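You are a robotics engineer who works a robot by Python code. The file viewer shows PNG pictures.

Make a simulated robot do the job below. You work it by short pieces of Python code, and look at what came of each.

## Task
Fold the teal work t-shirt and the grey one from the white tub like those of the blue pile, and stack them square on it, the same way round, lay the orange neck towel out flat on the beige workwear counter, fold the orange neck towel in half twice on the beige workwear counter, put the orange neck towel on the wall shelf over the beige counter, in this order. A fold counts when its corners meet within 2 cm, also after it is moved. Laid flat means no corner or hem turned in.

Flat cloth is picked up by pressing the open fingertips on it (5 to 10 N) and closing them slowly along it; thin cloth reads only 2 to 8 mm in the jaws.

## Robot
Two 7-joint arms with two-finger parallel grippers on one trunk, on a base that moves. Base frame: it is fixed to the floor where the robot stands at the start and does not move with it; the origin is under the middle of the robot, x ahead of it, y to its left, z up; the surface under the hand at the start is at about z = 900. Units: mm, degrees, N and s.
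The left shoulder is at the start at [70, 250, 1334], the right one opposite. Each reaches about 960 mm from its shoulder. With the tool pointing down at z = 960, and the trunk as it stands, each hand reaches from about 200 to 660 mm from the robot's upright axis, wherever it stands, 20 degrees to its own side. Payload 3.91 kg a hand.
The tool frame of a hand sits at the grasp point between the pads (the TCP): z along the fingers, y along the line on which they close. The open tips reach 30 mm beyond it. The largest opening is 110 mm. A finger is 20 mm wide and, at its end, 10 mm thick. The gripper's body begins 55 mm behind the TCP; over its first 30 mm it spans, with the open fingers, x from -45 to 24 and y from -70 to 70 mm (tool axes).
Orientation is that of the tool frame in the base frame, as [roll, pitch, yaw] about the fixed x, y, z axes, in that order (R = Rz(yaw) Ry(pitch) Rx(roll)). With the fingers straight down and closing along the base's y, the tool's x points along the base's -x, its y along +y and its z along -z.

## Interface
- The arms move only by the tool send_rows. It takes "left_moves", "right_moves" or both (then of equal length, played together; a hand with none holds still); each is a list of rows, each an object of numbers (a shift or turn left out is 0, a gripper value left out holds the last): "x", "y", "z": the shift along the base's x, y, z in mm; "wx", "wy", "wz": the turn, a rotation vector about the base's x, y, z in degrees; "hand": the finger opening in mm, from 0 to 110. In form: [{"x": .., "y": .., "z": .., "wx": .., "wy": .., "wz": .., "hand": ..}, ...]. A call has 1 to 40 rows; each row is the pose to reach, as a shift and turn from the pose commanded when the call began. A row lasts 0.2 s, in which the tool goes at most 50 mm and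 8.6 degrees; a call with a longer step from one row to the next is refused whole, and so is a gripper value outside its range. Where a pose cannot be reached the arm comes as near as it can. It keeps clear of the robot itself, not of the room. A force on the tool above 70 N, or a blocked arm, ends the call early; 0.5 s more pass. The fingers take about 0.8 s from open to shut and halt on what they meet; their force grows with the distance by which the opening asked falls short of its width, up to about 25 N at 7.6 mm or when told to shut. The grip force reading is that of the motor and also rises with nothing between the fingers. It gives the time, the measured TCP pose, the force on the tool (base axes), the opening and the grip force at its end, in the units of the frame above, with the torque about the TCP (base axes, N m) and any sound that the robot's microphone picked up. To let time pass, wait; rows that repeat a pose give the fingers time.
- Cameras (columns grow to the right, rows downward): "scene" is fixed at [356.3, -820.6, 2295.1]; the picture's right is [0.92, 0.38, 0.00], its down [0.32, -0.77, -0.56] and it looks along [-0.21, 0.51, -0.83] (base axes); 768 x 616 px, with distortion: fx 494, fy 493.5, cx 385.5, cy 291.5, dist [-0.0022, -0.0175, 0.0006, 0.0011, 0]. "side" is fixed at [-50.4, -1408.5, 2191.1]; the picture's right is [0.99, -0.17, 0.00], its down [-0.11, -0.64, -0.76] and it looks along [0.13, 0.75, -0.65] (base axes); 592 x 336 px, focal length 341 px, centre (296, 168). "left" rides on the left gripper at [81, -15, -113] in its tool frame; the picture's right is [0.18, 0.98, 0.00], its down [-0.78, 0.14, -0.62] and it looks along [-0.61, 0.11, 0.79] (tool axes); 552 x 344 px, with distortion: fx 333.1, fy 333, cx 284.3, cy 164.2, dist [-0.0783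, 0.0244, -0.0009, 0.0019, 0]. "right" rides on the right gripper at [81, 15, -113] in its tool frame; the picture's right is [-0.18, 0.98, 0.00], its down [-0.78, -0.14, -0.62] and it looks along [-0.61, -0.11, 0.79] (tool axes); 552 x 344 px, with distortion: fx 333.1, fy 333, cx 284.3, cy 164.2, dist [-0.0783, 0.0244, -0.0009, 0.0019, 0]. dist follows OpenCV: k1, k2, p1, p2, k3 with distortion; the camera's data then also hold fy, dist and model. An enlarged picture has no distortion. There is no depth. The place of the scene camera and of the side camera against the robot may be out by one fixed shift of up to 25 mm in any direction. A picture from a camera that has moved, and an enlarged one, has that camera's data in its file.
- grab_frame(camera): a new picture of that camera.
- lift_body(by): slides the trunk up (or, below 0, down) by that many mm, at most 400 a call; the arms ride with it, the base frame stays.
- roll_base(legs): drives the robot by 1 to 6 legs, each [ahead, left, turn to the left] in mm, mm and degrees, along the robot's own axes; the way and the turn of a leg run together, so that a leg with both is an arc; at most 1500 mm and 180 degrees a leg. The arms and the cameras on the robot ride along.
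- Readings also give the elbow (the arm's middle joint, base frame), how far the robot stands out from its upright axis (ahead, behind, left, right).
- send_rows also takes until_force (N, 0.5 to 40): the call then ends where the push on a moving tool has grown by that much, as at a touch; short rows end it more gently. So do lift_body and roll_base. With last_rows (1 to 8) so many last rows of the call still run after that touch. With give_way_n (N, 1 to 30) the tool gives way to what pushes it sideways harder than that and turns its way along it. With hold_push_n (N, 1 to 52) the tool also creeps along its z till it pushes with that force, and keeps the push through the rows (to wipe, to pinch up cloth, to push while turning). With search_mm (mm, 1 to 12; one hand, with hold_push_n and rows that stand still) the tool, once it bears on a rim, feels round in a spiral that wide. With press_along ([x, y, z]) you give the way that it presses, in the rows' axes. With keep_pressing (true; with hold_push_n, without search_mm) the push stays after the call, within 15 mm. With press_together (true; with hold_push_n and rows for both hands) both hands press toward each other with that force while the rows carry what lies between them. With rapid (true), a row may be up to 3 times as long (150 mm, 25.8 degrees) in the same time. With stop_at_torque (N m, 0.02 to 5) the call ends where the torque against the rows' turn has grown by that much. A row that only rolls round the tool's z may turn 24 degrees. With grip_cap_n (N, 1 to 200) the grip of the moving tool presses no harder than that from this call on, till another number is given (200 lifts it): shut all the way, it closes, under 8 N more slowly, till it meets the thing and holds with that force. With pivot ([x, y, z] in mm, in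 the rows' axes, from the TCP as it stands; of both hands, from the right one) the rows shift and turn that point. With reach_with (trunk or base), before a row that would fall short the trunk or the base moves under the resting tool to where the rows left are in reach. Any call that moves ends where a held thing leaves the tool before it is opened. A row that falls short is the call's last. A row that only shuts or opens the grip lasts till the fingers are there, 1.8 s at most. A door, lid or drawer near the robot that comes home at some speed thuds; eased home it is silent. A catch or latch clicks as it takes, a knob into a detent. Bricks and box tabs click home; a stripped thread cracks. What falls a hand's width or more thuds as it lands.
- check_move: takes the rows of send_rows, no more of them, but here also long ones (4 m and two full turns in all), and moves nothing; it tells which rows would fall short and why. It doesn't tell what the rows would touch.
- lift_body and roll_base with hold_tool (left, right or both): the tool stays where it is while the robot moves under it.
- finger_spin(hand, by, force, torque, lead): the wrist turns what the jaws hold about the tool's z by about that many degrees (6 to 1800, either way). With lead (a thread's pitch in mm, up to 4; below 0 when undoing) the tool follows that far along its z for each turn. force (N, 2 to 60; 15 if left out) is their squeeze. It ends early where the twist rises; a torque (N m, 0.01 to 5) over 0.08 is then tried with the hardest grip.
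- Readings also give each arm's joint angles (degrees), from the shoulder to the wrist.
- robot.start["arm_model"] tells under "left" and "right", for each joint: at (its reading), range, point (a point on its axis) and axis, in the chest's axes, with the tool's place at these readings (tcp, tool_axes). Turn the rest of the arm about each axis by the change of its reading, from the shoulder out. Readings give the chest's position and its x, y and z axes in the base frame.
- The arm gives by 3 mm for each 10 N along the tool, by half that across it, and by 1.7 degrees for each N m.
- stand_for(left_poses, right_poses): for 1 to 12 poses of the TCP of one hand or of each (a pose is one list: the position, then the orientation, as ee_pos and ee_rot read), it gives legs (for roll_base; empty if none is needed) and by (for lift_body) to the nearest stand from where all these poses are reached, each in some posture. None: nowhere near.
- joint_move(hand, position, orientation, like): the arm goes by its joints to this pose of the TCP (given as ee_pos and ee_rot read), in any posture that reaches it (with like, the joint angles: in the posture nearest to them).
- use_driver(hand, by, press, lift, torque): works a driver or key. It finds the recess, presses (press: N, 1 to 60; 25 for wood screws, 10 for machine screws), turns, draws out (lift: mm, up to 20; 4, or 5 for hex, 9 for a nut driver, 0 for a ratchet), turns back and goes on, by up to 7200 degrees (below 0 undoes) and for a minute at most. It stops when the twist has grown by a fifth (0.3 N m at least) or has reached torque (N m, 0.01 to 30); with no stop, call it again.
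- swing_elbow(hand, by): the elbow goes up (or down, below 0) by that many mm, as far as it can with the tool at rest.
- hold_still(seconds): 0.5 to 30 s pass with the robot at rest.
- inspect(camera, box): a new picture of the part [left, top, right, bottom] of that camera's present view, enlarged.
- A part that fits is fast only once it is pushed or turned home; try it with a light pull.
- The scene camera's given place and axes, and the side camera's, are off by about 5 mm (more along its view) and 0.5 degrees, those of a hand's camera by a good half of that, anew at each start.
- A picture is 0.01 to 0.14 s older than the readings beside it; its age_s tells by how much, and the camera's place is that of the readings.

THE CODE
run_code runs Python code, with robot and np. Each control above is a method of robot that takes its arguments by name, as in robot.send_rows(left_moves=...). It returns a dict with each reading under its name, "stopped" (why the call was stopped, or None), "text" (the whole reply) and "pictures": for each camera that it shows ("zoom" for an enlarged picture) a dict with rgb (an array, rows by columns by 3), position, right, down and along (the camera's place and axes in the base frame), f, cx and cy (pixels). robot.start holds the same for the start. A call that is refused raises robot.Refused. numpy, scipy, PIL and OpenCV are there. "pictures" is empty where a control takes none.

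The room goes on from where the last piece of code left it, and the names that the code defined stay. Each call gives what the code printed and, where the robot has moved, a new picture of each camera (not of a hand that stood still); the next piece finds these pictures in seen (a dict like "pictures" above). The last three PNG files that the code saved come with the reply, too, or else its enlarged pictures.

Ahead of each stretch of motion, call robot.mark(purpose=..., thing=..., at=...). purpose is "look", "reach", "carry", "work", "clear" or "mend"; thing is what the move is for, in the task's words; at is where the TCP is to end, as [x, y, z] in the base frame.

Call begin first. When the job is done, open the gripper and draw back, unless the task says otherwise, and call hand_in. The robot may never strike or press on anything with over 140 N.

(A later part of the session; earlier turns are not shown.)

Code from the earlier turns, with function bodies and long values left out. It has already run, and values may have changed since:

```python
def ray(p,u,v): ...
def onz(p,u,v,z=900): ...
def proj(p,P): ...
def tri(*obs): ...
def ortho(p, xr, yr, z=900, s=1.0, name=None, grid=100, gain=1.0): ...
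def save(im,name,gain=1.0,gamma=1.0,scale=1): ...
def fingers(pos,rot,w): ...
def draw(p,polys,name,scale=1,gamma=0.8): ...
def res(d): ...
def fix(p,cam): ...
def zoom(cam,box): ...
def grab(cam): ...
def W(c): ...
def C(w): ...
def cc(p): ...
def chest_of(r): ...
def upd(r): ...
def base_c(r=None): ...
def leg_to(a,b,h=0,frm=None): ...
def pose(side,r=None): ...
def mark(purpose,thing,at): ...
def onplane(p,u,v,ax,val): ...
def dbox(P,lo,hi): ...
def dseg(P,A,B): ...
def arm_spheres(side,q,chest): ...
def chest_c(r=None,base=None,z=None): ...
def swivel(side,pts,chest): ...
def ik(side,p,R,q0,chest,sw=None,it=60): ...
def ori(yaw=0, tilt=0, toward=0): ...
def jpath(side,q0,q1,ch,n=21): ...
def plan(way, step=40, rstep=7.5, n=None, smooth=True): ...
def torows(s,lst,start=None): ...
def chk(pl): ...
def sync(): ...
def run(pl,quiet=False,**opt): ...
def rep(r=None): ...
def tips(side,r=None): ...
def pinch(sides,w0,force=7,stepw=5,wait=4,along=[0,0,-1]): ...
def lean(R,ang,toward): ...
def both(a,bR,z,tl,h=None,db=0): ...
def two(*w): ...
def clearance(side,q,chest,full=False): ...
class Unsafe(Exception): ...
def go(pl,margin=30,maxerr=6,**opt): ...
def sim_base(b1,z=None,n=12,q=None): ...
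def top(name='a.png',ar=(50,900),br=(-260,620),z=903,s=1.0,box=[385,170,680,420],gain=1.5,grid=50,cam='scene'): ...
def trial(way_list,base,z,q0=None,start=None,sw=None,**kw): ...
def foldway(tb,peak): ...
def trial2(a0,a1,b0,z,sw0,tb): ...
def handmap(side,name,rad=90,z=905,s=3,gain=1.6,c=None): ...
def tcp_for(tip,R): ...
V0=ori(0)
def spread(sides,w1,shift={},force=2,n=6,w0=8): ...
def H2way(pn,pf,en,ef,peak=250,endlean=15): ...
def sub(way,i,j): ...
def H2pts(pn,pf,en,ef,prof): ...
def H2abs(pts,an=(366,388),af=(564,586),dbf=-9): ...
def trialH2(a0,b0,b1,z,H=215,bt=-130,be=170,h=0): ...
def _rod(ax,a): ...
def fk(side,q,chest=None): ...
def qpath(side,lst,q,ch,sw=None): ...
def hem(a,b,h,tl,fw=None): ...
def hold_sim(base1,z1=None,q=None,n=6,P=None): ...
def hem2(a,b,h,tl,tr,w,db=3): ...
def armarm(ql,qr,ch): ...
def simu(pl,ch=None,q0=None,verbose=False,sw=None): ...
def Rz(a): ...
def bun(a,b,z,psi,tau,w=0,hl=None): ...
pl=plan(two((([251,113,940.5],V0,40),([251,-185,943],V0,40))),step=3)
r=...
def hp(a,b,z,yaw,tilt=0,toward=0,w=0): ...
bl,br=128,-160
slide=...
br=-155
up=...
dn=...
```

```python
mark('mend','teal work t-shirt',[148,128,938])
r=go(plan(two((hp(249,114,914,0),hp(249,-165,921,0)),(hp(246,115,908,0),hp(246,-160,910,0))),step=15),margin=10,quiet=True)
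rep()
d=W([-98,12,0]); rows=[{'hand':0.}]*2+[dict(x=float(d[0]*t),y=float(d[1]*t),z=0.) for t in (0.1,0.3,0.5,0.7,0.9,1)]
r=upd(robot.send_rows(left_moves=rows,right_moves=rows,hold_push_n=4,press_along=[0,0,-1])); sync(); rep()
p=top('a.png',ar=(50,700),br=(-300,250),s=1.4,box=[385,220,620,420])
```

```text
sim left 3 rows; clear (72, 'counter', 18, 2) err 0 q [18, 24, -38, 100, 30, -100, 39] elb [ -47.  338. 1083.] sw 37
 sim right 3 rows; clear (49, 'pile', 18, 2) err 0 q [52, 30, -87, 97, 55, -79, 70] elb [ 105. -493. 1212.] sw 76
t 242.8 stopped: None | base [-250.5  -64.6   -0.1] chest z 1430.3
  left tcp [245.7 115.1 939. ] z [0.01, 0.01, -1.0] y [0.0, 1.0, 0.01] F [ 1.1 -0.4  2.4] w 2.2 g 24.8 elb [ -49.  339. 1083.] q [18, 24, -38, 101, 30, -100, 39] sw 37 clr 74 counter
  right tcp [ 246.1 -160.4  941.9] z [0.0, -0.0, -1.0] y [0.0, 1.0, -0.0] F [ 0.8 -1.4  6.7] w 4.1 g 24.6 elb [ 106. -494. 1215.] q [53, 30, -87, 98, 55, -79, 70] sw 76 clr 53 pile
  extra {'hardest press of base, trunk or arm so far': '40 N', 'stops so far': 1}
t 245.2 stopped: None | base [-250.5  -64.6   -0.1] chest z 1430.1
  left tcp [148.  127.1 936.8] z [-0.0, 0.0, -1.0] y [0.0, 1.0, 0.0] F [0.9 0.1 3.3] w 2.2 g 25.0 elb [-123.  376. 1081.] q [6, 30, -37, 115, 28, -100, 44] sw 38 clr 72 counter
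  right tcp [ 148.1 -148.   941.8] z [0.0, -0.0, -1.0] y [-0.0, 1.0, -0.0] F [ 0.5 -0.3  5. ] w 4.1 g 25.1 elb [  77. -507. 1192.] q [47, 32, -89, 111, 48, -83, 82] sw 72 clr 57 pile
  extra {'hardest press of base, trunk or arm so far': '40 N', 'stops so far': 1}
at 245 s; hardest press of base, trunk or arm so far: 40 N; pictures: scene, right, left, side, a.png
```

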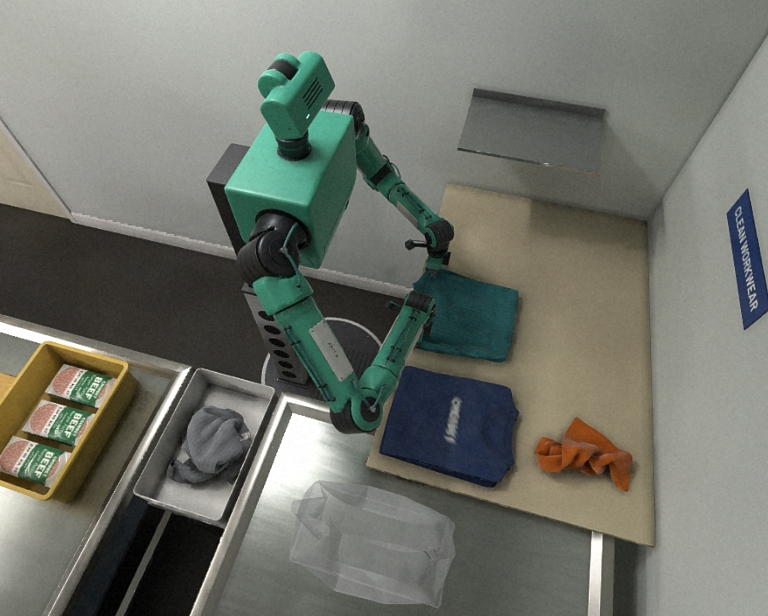

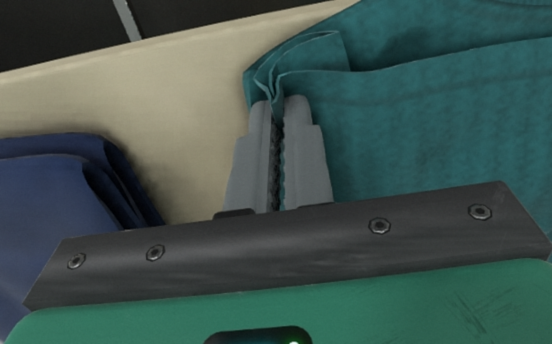

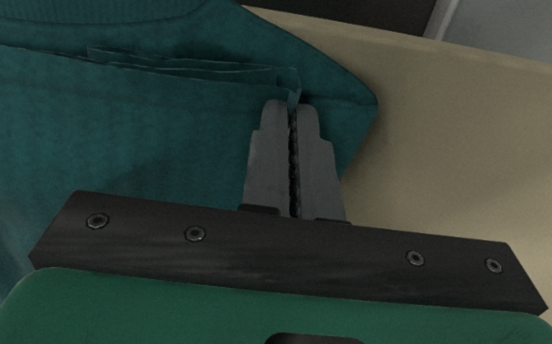

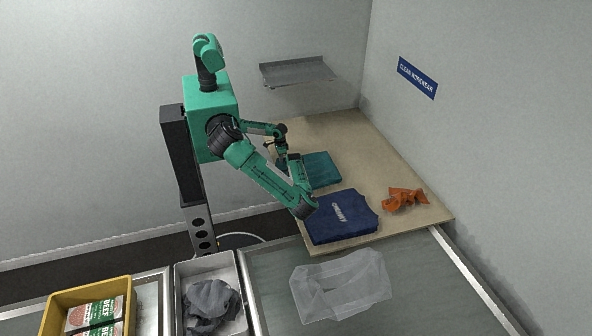

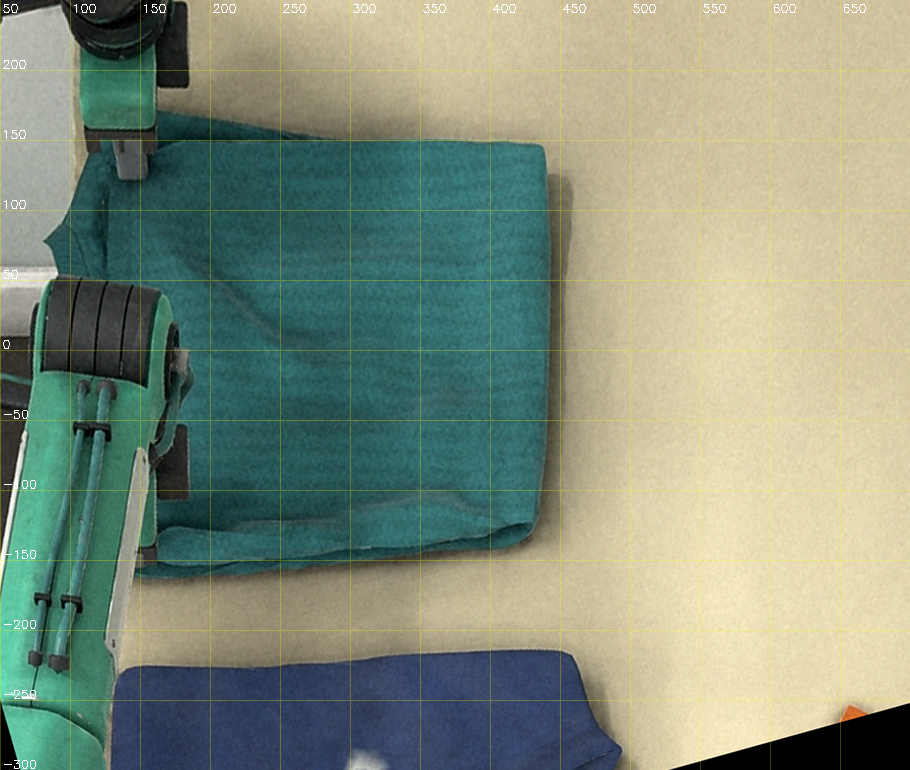

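```python
bl,br=130,-155
mark('mend','teal work t-shirt',[320,130,1150])
up=two((hp(155,128,960,10,5),hp(155,-150,960,-10,5)),(hp(205,bl,1055,45,22),hp(205,br,1055,-45,22)),(hp(325,bl,1135,85,35),hp(325,br,1135,-85,35)))
r=go(plan(up),margin=25)
save(zoom('scene',[400,220,600,400]),'s.png',gain=1.5,scale=1.4); save(zoom('side',[250,110,380,210]),'s2.png',gain=1.5,scale=1.6)
```

```text
sim left 13 rows; clear (107, 'counter', 17, 0) err 0 q [17, 6, -14, 124, 1, -104, 101] elb [ -46.  227. 1055.] sw 10
 sim right 13 rows; clear (85, 'pile', 18, 0) err 0 q [48, 29, -62, 119, 25, -98, 152] elb [  94. -490. 1198.] sw 57
 arm-arm (51, 19, 19, 12)
t 248.3 stopped: None | base [-250.5  -64.6   -0.1] chest z 1430.9
  left tcp [ 309.   129.2 1158.5] z [0.57, -0.0, -0.82] y [-0.82, 0.08, -0.57] F [ 0.1 -2.   0. ] w 2.2 g 25.7 elb [ -49.  226. 1054.] q [16, 6, -14, 124, 1, -105, 101] sw 10 clr 128 shelf
  right tcp [ 308.4 -155.  1157.9] z [0.57, 0.0, -0.82] y [0.82, 0.08, 0.57] F [ 0.2  2.2 -0.2] w 4.1 g 24.6 elb [  92. -491. 1197.] q [48, 29, -62, 120, 25, -99, 152] sw 57 clr 207 pile
  extra {'hardest press of base, trunk or arm so far': '40 N', 'stops so far': 1}
at 250 s; hardest press of base, trunk or arm so far: 40 N; pictures: scene, right, left, side, s.png, s2.png
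```

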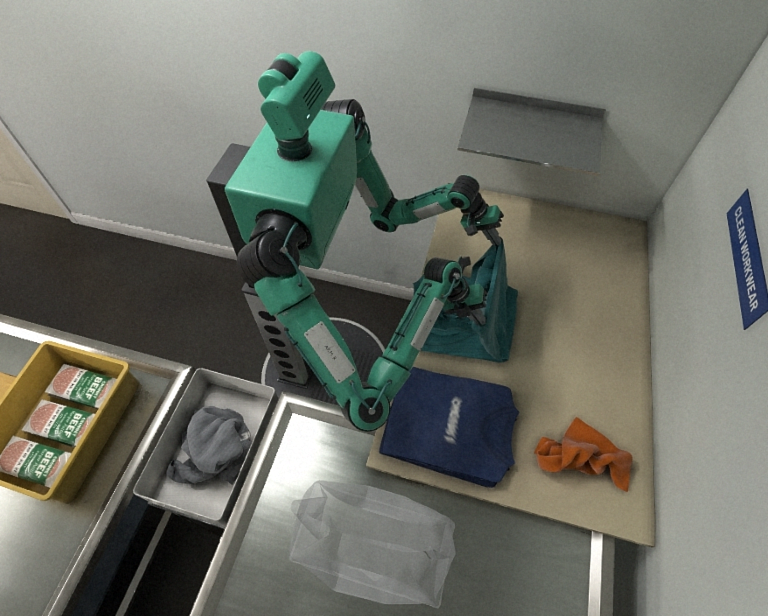

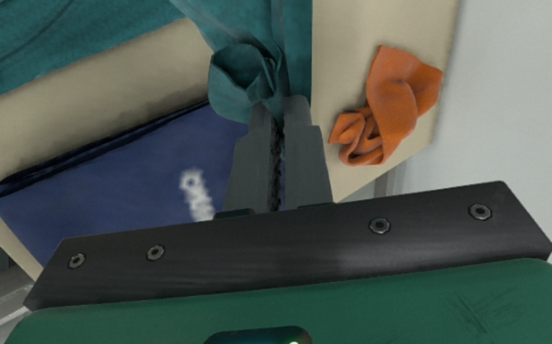

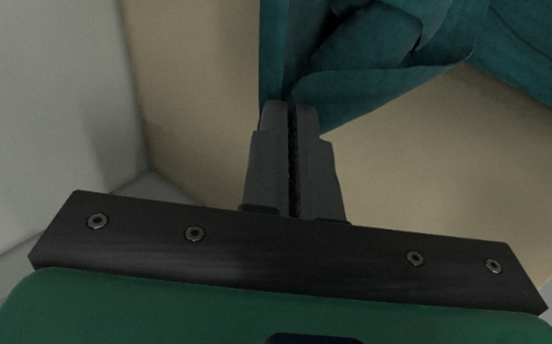

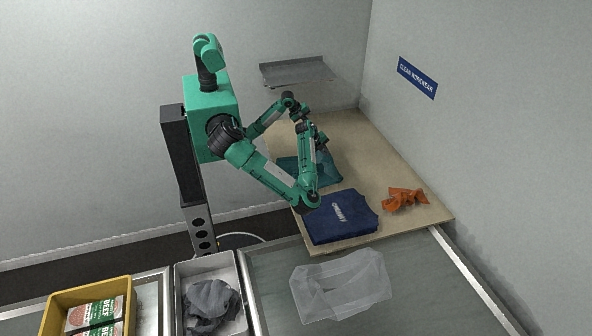

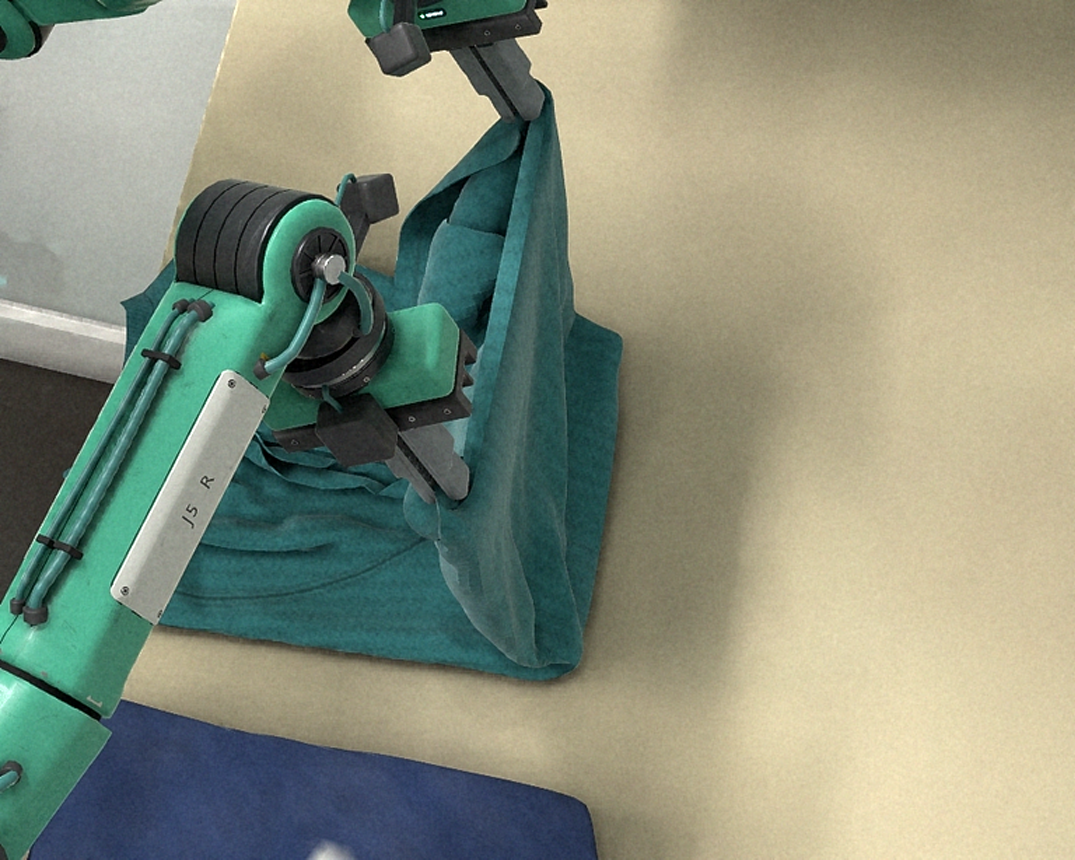

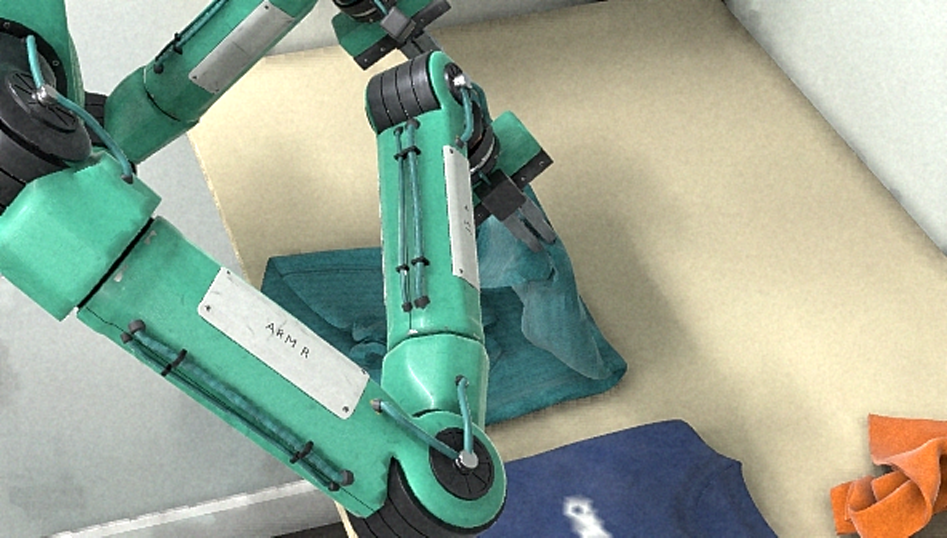

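```python
mark('mend','teal work t-shirt',[750,128,945])
dn=two((hp(630,128,1085,95,32),hp(630,-151,1085,-90,32)),(hp(722,127,990,105,28),hp(722,-150,990,-95,28)),(hp(765,127,922,110,25),hp(765,-150,922,-100,25)))
assert sim_base([-45,-64,0])>40
trial([dn],[-45,-64,0],1430)
r=upd(robot.roll_base(legs=[leg_to(-45,-64,0)])); sync(); rep()
assert not r['stopped']
r=go(plan(dn),margin=25)
p=top('a.png',ar=(50,880),br=(-300,280),s=1.2,box=[385,200,690,440]); save(zoom('side',[250,110,400,210]),'s2.png',gain=1.5,scale=1.6)
```

```text
sim base {'left': (89, 'shelf', 4, np.float64(1.0)), 'right': (205, 'pile', 7, np.float64(0.27))}
 sim left 9 rows; clear (60, 'counter', 17, 8) err 0 q [42, -3, -5, 48, -2, -65, 116] elb [ 304.  163. 1145.] sw 1
 sim right 9 rows; clear (60, 'counter', 18, 8) err 0 q [54, 4, -58, 40, 32, -58, 136] elb [ 355. -322. 1205.] sw 52
 arm-arm (48, 19, 19, 1)
t 252.9 stopped: None | base [-47.4 -60.2   0.4] chest z 1430.5
  left tcp [ 512.3  132.1 1158.8] z [0.57, -0.0, -0.82] y [-0.82, 0.08, -0.57] F [-0.2 -2.3  0.8] w 2.2 g 25.3 elb [ 155.  228. 1054.] q [16, 6, -14, 124, 1, -105, 100] sw 10 clr 85 shelf
  right tcp [ 512.4 -152.4 1158.2] z [0.57, 0.0, -0.82] y [0.81, 0.09, 0.57] F [-0.8  2.2  0.3] w 4.1 g 24.7 elb [ 299. -490. 1197.] q [48, 29, -62, 120, 25, -99, 152] sw 57 clr 205 pile
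  extra {'hardest press of base, trunk or arm so far': '40 N', 'stops so far': 1}
 sim left 9 rows; clear (60, 'counter', 17, 8) err 0 q [41, -3, -5, 48, -2, -65, 117] elb [ 304.  165. 1143.] sw 1
 sim right 9 rows; clear (60, 'counter', 18, 8) err 0 q [54, 5, -59, 43, 31, -59, 137] elb [ 356. -327. 1202.] sw 52
 arm-arm (49, 19, 19, 0)
t 255.6 stopped: None | base [-47.5 -60.2   0.4] chest z 1430.6
  left tcp [753.6 128.1 948.2] z [0.43, -0.0, -0.9] y [-0.85, -0.34, -0.4] F [-0.5 -2.3  0.4] w 2.2 g 25.2 elb [ 298.  164. 1138.] q [40, -4, -5, 51, -2, -66, 116] sw 0 clr 62 counter
  right tcp [ 753.4 -148.9  948.3] z [0.42, 0.0, -0.91] y [0.9, -0.17, 0.41] F [-0.4  1.3  0.1] w 4.1 g 25.2 elb [ 354. -332. 1199.] q [53, 6, -58, 45, 31, -60, 137] sw 52 clr 62 counter
  extra {'hardest press of base, trunk or arm so far': '40 N', 'stops so far': 1}
at 256 s; hardest press of base, trunk or arm so far: 40 N; pictures: scene, right, left, side, a.png, s2.png
```

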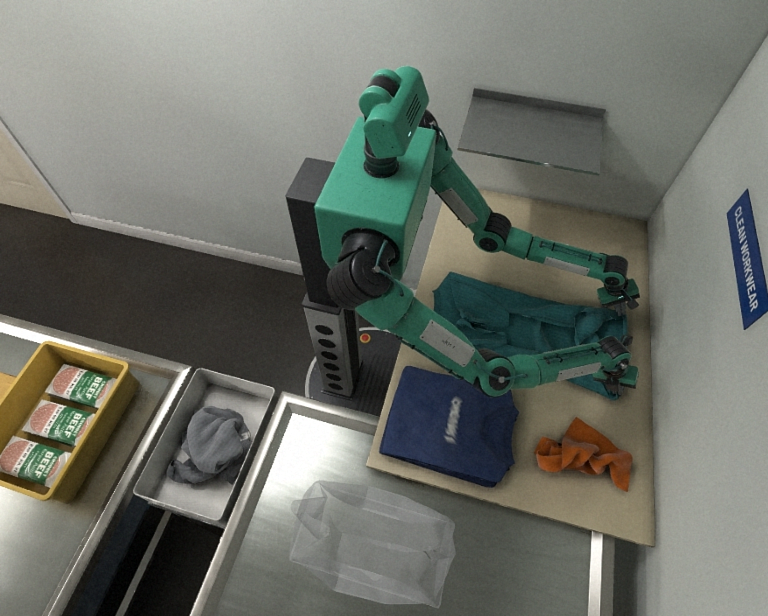

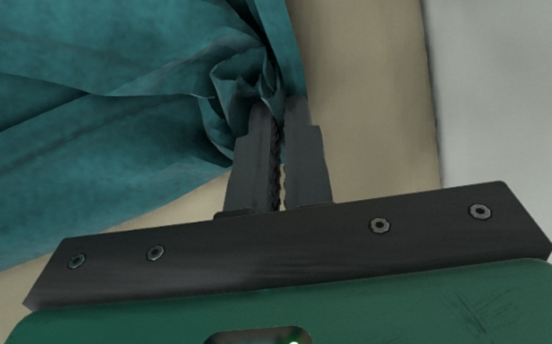

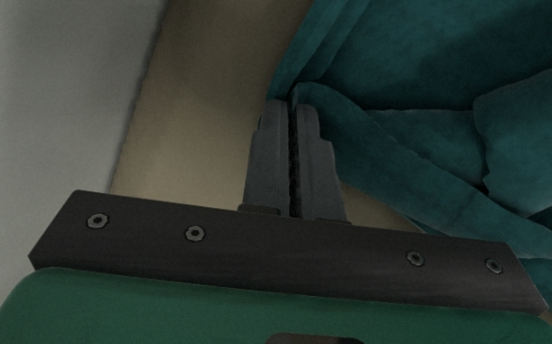

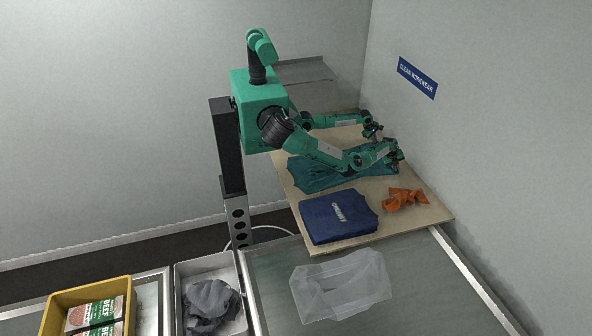

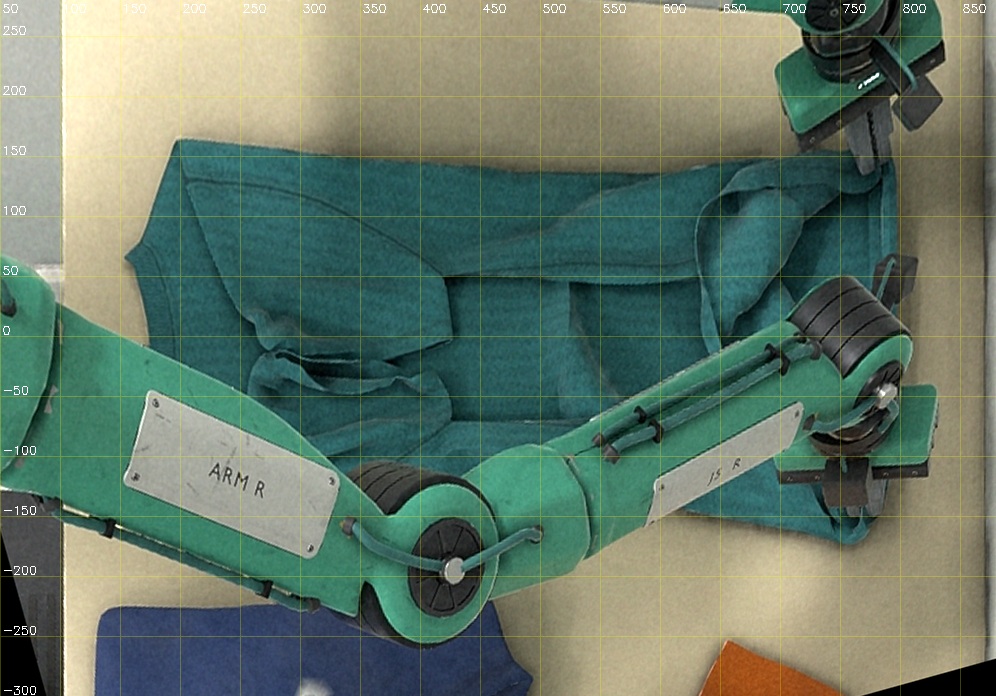

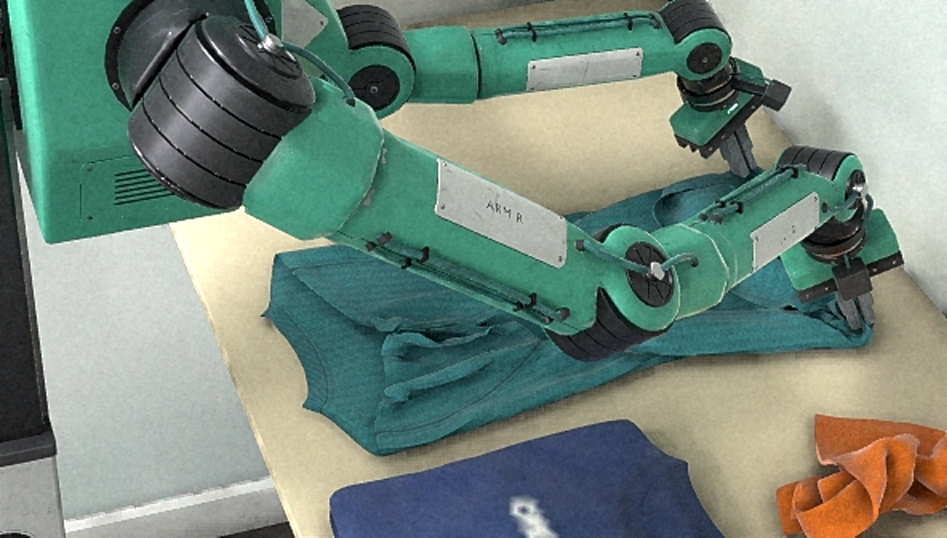

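```python
save(zoom('scene',[560,285,660,410]),'s.png',gain=1.6,scale=1.4); save(grab('left'),'l.png',gain=2.6,scale=1.6); save(grab('right'),'r.png',gain=1.8,scale=1.6)
```

```text
at 256 s; hardest press of base, trunk or arm so far: 40 N; pictures: s.png, l.png, r.png
```

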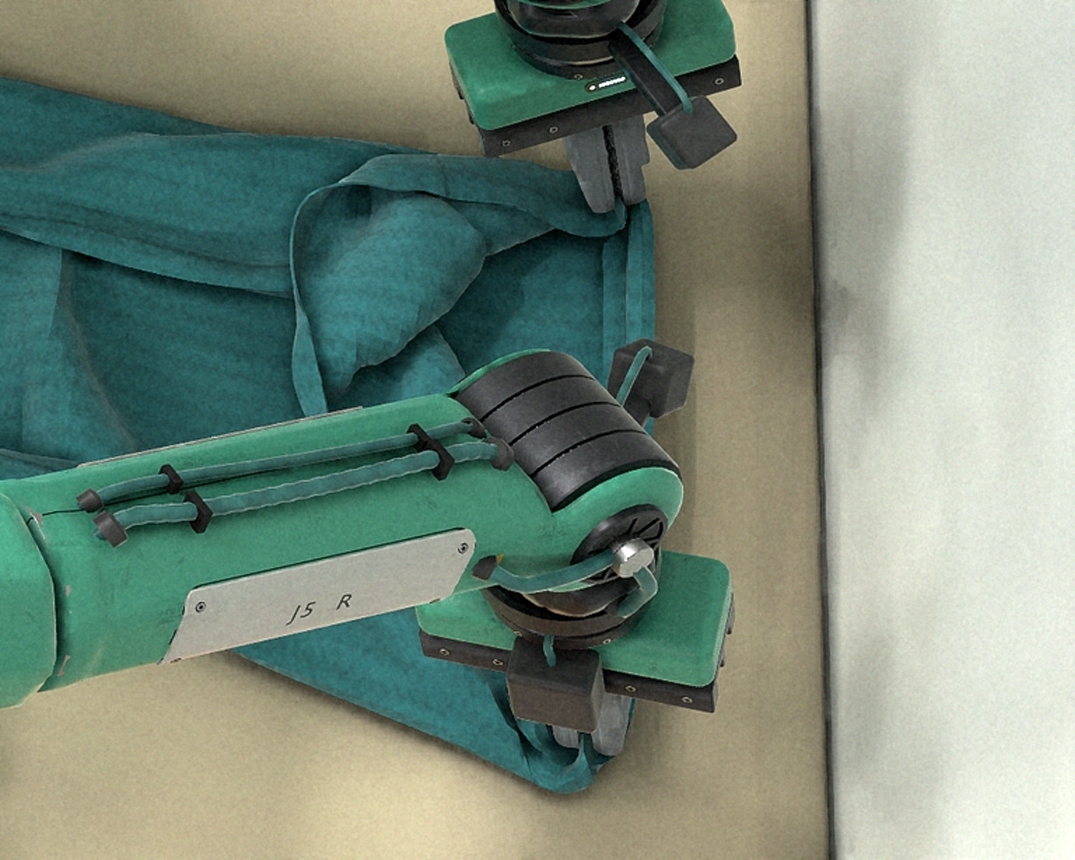

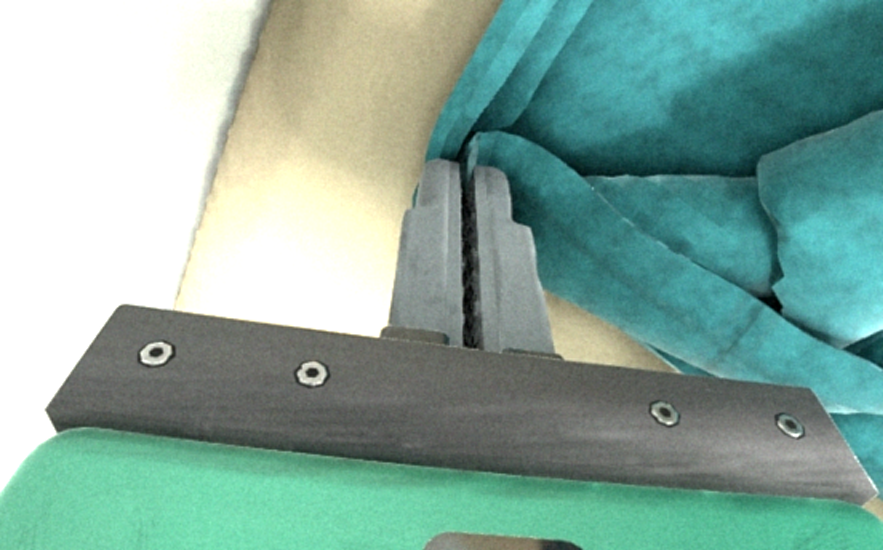

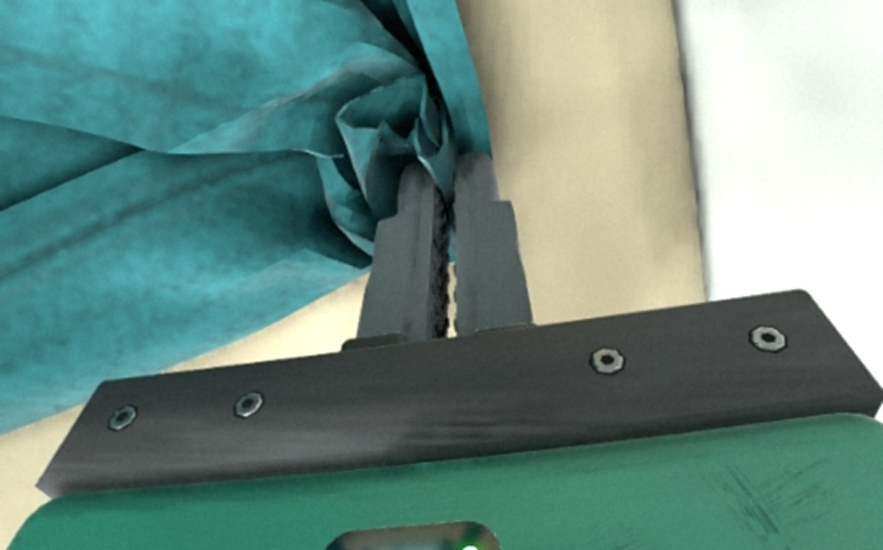

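```python
mark('clear','teal work t-shirt',[630,90,1070])
way=two((hp(772,126,912,110,25,0,0),hp(772,-149,912,-100,25,0,0)),(hp(773,126,912,110,25,0,28),hp(773,-149,912,-100,25,0,28)))
pl=plan(way,step=12); 
for s in pl: pl[s]=pl[s]+[pl[s][-1]]
r=go(pl,quiet=True)
way=two((hp(770,126,965,100,22,0,28),hp(770,-149,965,-92,22,0,28)),(hp(700,115,1020,50,12,0,40),hp(700,-150,1020,-45,12,0,40)),(hp(620,90,1040,0,0,0,40),hp(630,-150,1040,0,0,0,40)))
r=go(plan(way))
p=top('a.png',ar=(50,880),br=(-300,280),s=1.2,box=[385,200,690,440])
pL=handmap('left','l.png',rad=130,z=912,s=3,c=[700,60,0],gain=2.2); pR=handmap('right','r.png',rad=130,z=912,s=3,c=[720,-110,0])
```

```text
sim left 3 rows; clear (50, 'counter', 17, 2) err 0 q [42, -4, -5, 45, -2, -62, 117] elb [ 313.  164. 1149.] sw 0
 sim right 3 rows; clear (50, 'counter', 18, 2) err 0 q [54, 3, -58, 38, 31, -57, 135] elb [ 361. -314. 1204.] sw 51
 arm-arm (58, 19, 19, 1)
 sim left 16 rows; clear (59, 'shelf', 5, 15) err 0 q [42, 9, -29, 78, 27, -111, 27] elb [ 303.  243. 1146.] sw 26
 sim right 16 rows; clear (65, 'fwall', 17, 1) err 0 q [62, 18, -69, 72, 62, -92, 49] elb [ 373. -417. 1258.] sw 66
 arm-arm (44, 19, 19, 3)
t 261.4 stopped: None | base [-47.5 -60.2   0.4] chest z 1430.2
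  left tcp [ 620.8   90.3 1069.3] z [-0.0, 0.01, -1.0] y [-0.0, 1.0, 0.01] F [0.1 0.6 0.3] w 40.3 g 0.0 elb [ 301.  245. 1145.] q [41, 9, -29, 79, 27, -111, 28] sw 26 clr 58 shelf
  right tcp [ 629.8 -149.7 1065.3] z [0.0, 0.0, -1.0] y [-0.0, 1.0, 0.0] F [ 0.3 -0.  -0.1] w 40.3 g 0.2 elb [ 371. -422. 1258.] q [62, 19, -70, 74, 62, -91, 50] sw 67 clr 169 fwall
  extra {'hardest press of base, trunk or arm so far': '40 N', 'stops so far': 1}
left tips [ 620.8   90.4 1039.3]
right tips [ 629.9 -149.6 1035.3]
at 261 s; hardest press of base, trunk or arm so far: 40 N; pictures: scene, right, left, side, a.png, l.png, r.png
```

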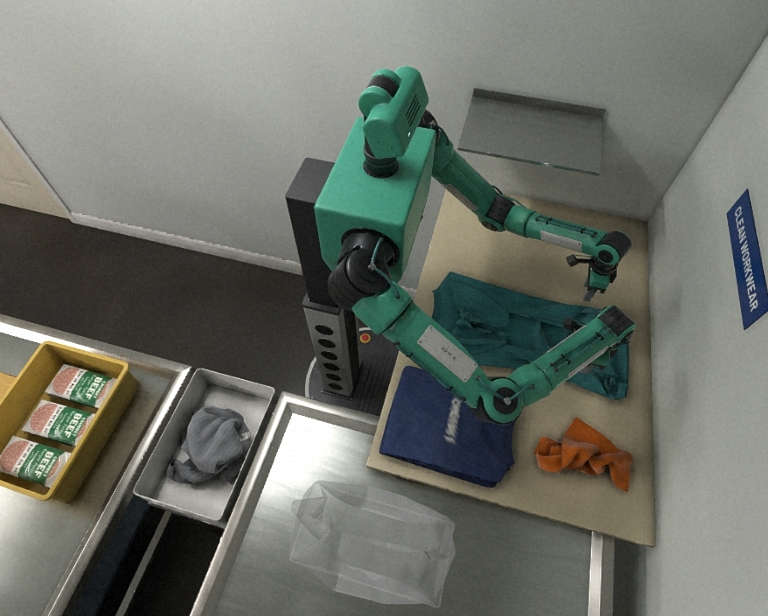

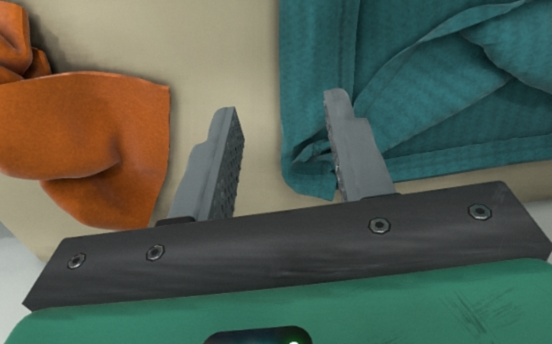

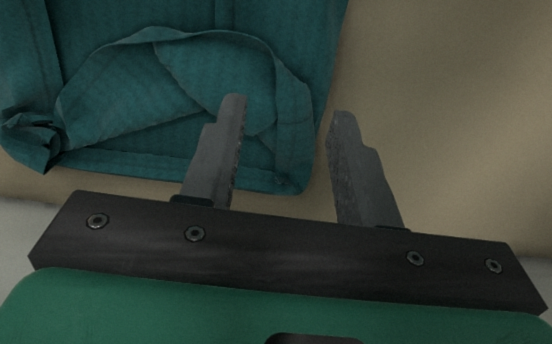

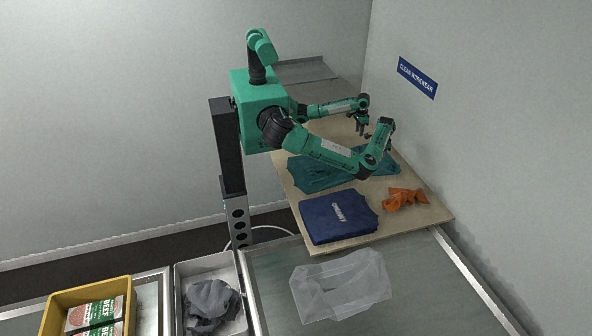

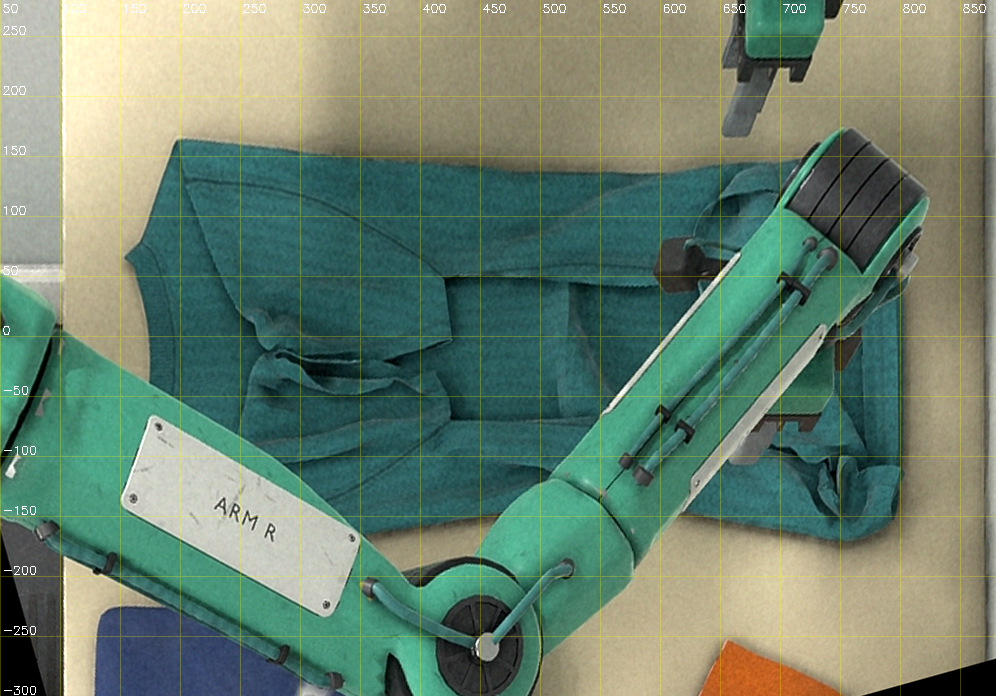

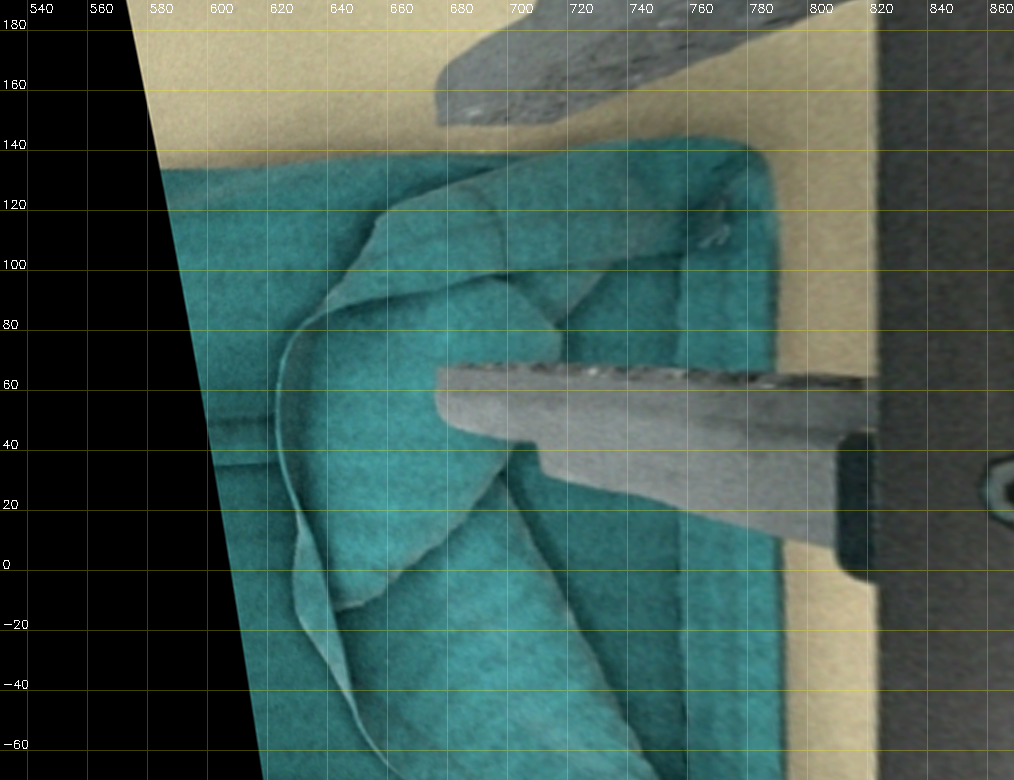

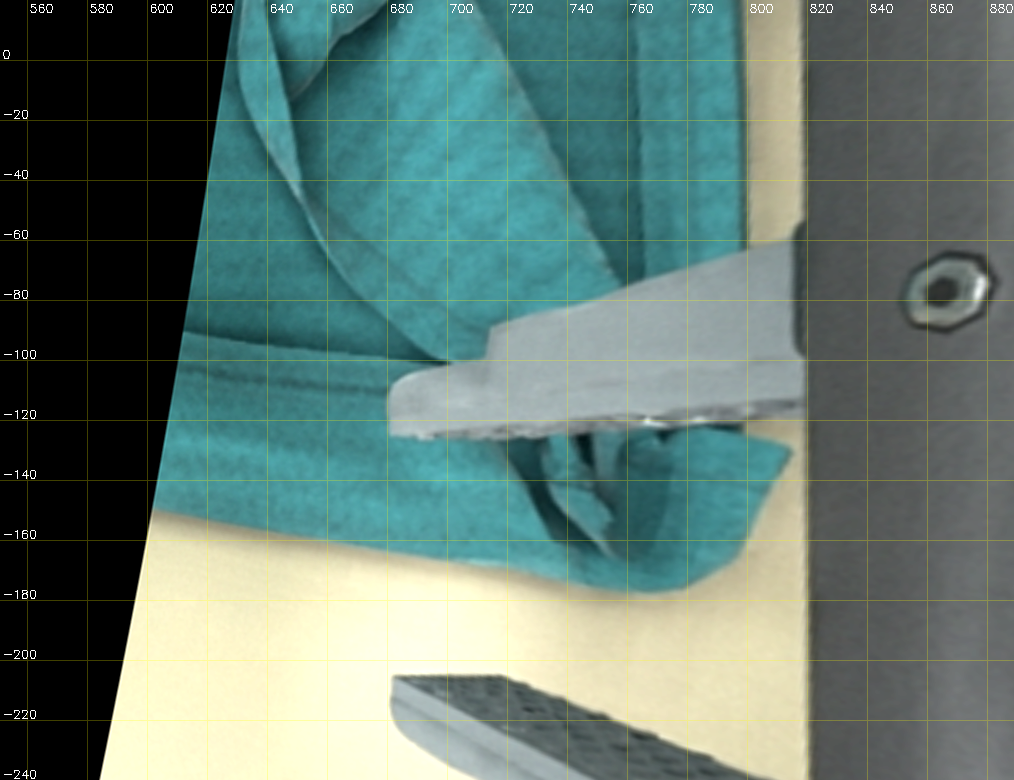

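```python
save(zoom('scene',[595,360,640,405]),'s.png',gain=1.7,scale=1.4); save(zoom('left',[0,70,130,200]),'l.png',gain=3.0,scale=2); save(zoom('right',[265,90,385,210]),'r.png',gain=1.8,scale=2)
```

```text
at 261 s; hardest press of base, trunk or arm so far: 40 N; pictures: s.png, l.png, r.png
```

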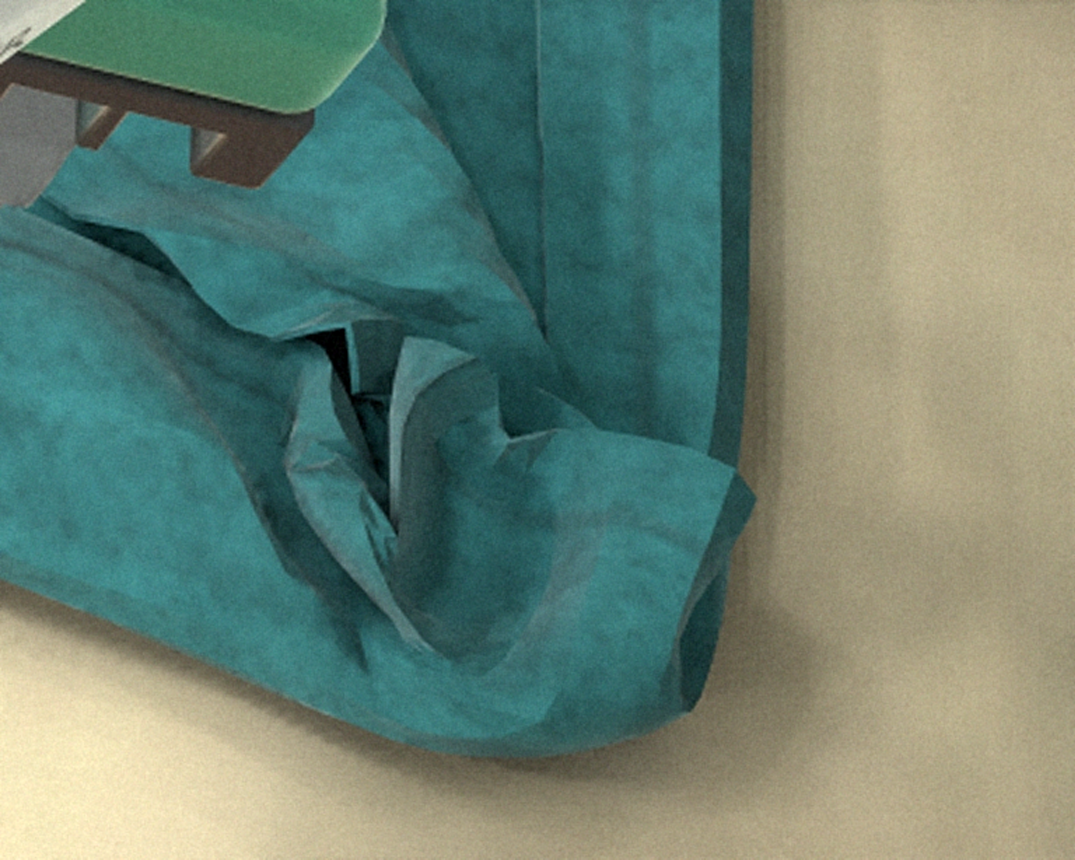

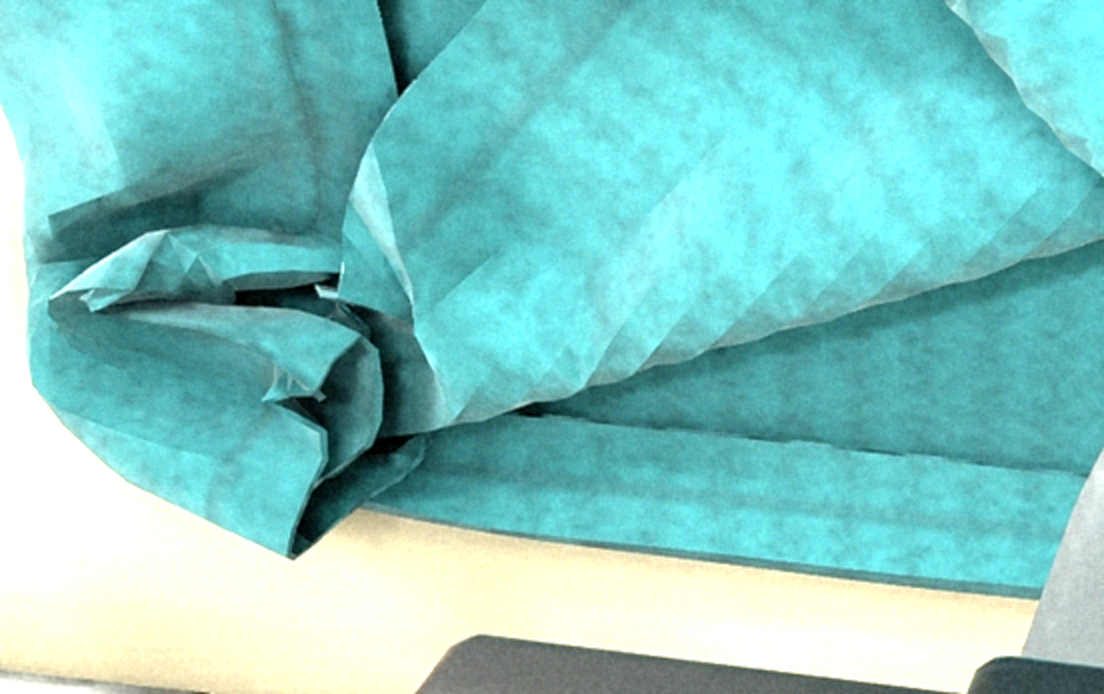

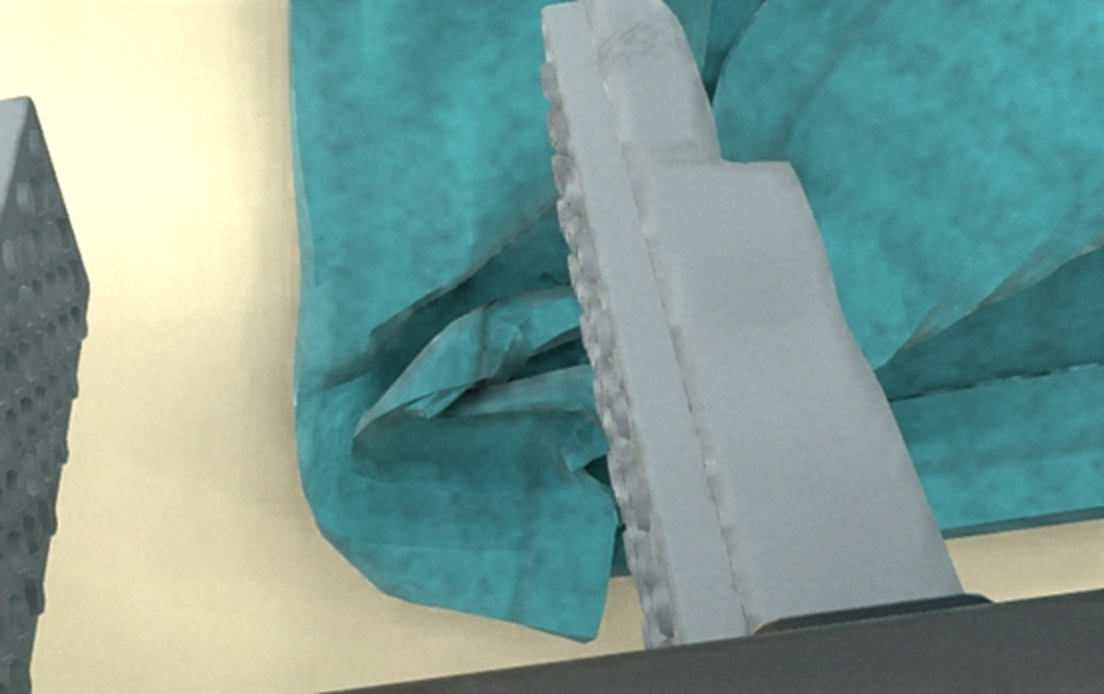

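```python
zs=cc(zoom('scene',[595,360,640,405])); zl=cc(zoom('left',[0,70,130,200])); zr=cc(zoom('right',[265,90,385,210]))
print(tri((zs,432/1.4,650/1.4),(zl,25,148.5),(zr,177.5,219)))
print(tri((zs,288/1.4,465/1.4),(zl,82,115),(zr,241,153)))
print(tri((zs,738/1.4,467/1.4),(zl,146,279),(zr,297,320)))
zl1=cc(zoom('left',[170,10,350,190])); save(zl1,'l.png',gain=3.0,scale=2)
```

```text
(array([ 748.6, -163.8,  919.1]), [1.2044926539974483, 3.904957678144168, 3.2585287284289994])
(array([ 727. , -138.4,  919.4]), [1.1515550036091189, 1.7000294372038007, 2.3140111185075423])
(array([ 790.6, -127. ,  932.9]), [1.3280579848181944, 2.735253503823578, 3.610263346708948])
at 261 s; hardest press of base, trunk or arm so far: 40 N; pictures: l.png
```

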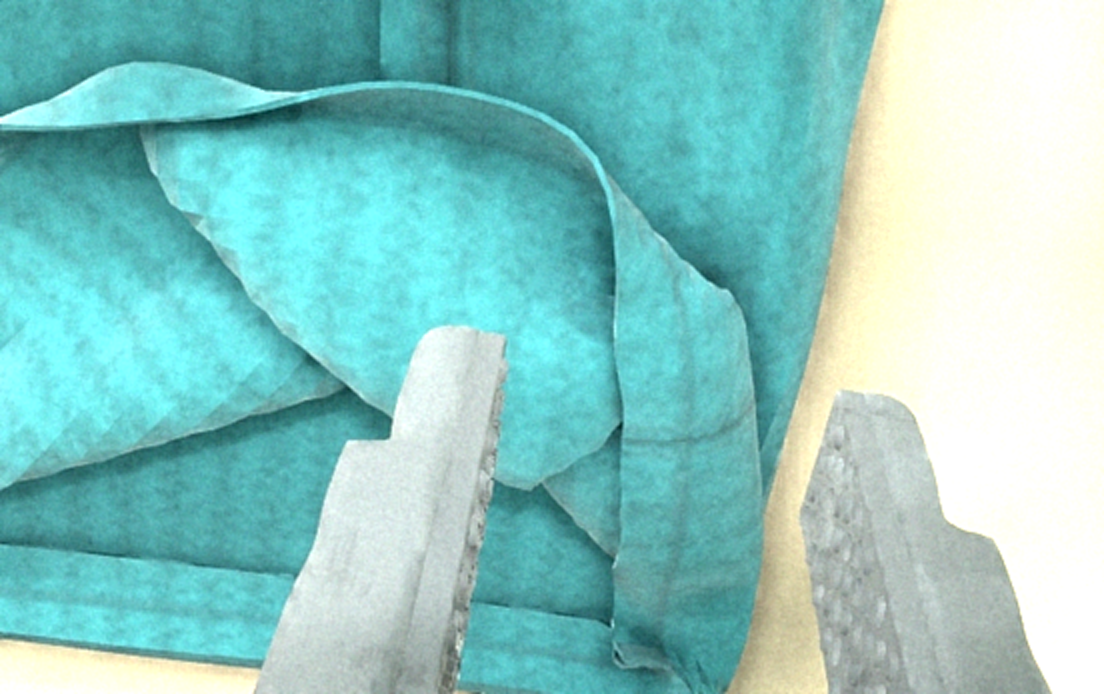

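```python
mark('mend','teal work t-shirt',[688,110,985])
way=two((hp(688,110,958,-88,0,0,28),hp(742,-154,950,-51,0,0,28)))
pl=plan(way); o=simu(pl)
for z in (1400,1370):
    q0,mc,me=hold_sim(base_c(),z); print(z,mc,me); trial([way],base_c(),z,q0)
```

```text
sim left 12 rows; clear (34, 'shelf', 7, 11) err 0 q [53, 12, -48, 52, 42, -89, -62] elb [ 349.  259. 1201.] sw 46
 sim right 12 rows; clear (57, 'fwall', 17, 11) err 3 q [69, -10, -64, 3, 59, -71, 65] elb [ 398. -220. 1300.] sw -120
1400 (60, 'left', 'shelf', 4) 0
 sim left 12 rows; clear (41, 'shelf', 5, 8) err 0 q [55, 12, -47, 52, 43, -91, -62] elb [ 349.  259. 1183.] sw 45
 sim right 12 rows; clear (54, 'fwall', 17, 11) err 0 q [70, -7, -64, 10, 59, -75, 68] elb [ 397. -240. 1274.] sw 60
1370 (55, 'left', 'shelf', 4) 5
 sim left 12 rows; clear (37, 'shelf', 5, 9) err 0 q [58, 14, -51, 55, 48, -93, -59] elb [ 356.  275. 1171.] sw 50
 sim right 12 rows; clear (54, 'fwall', 17, 11) err 0 q [70, -1, -64, 23, 58, -81, 74] elb [ 400. -280. 1239.] sw 61
at 261 s; hardest press of base, trunk or arm so far: 40 N; pictures: none, as the robot has not moved
```

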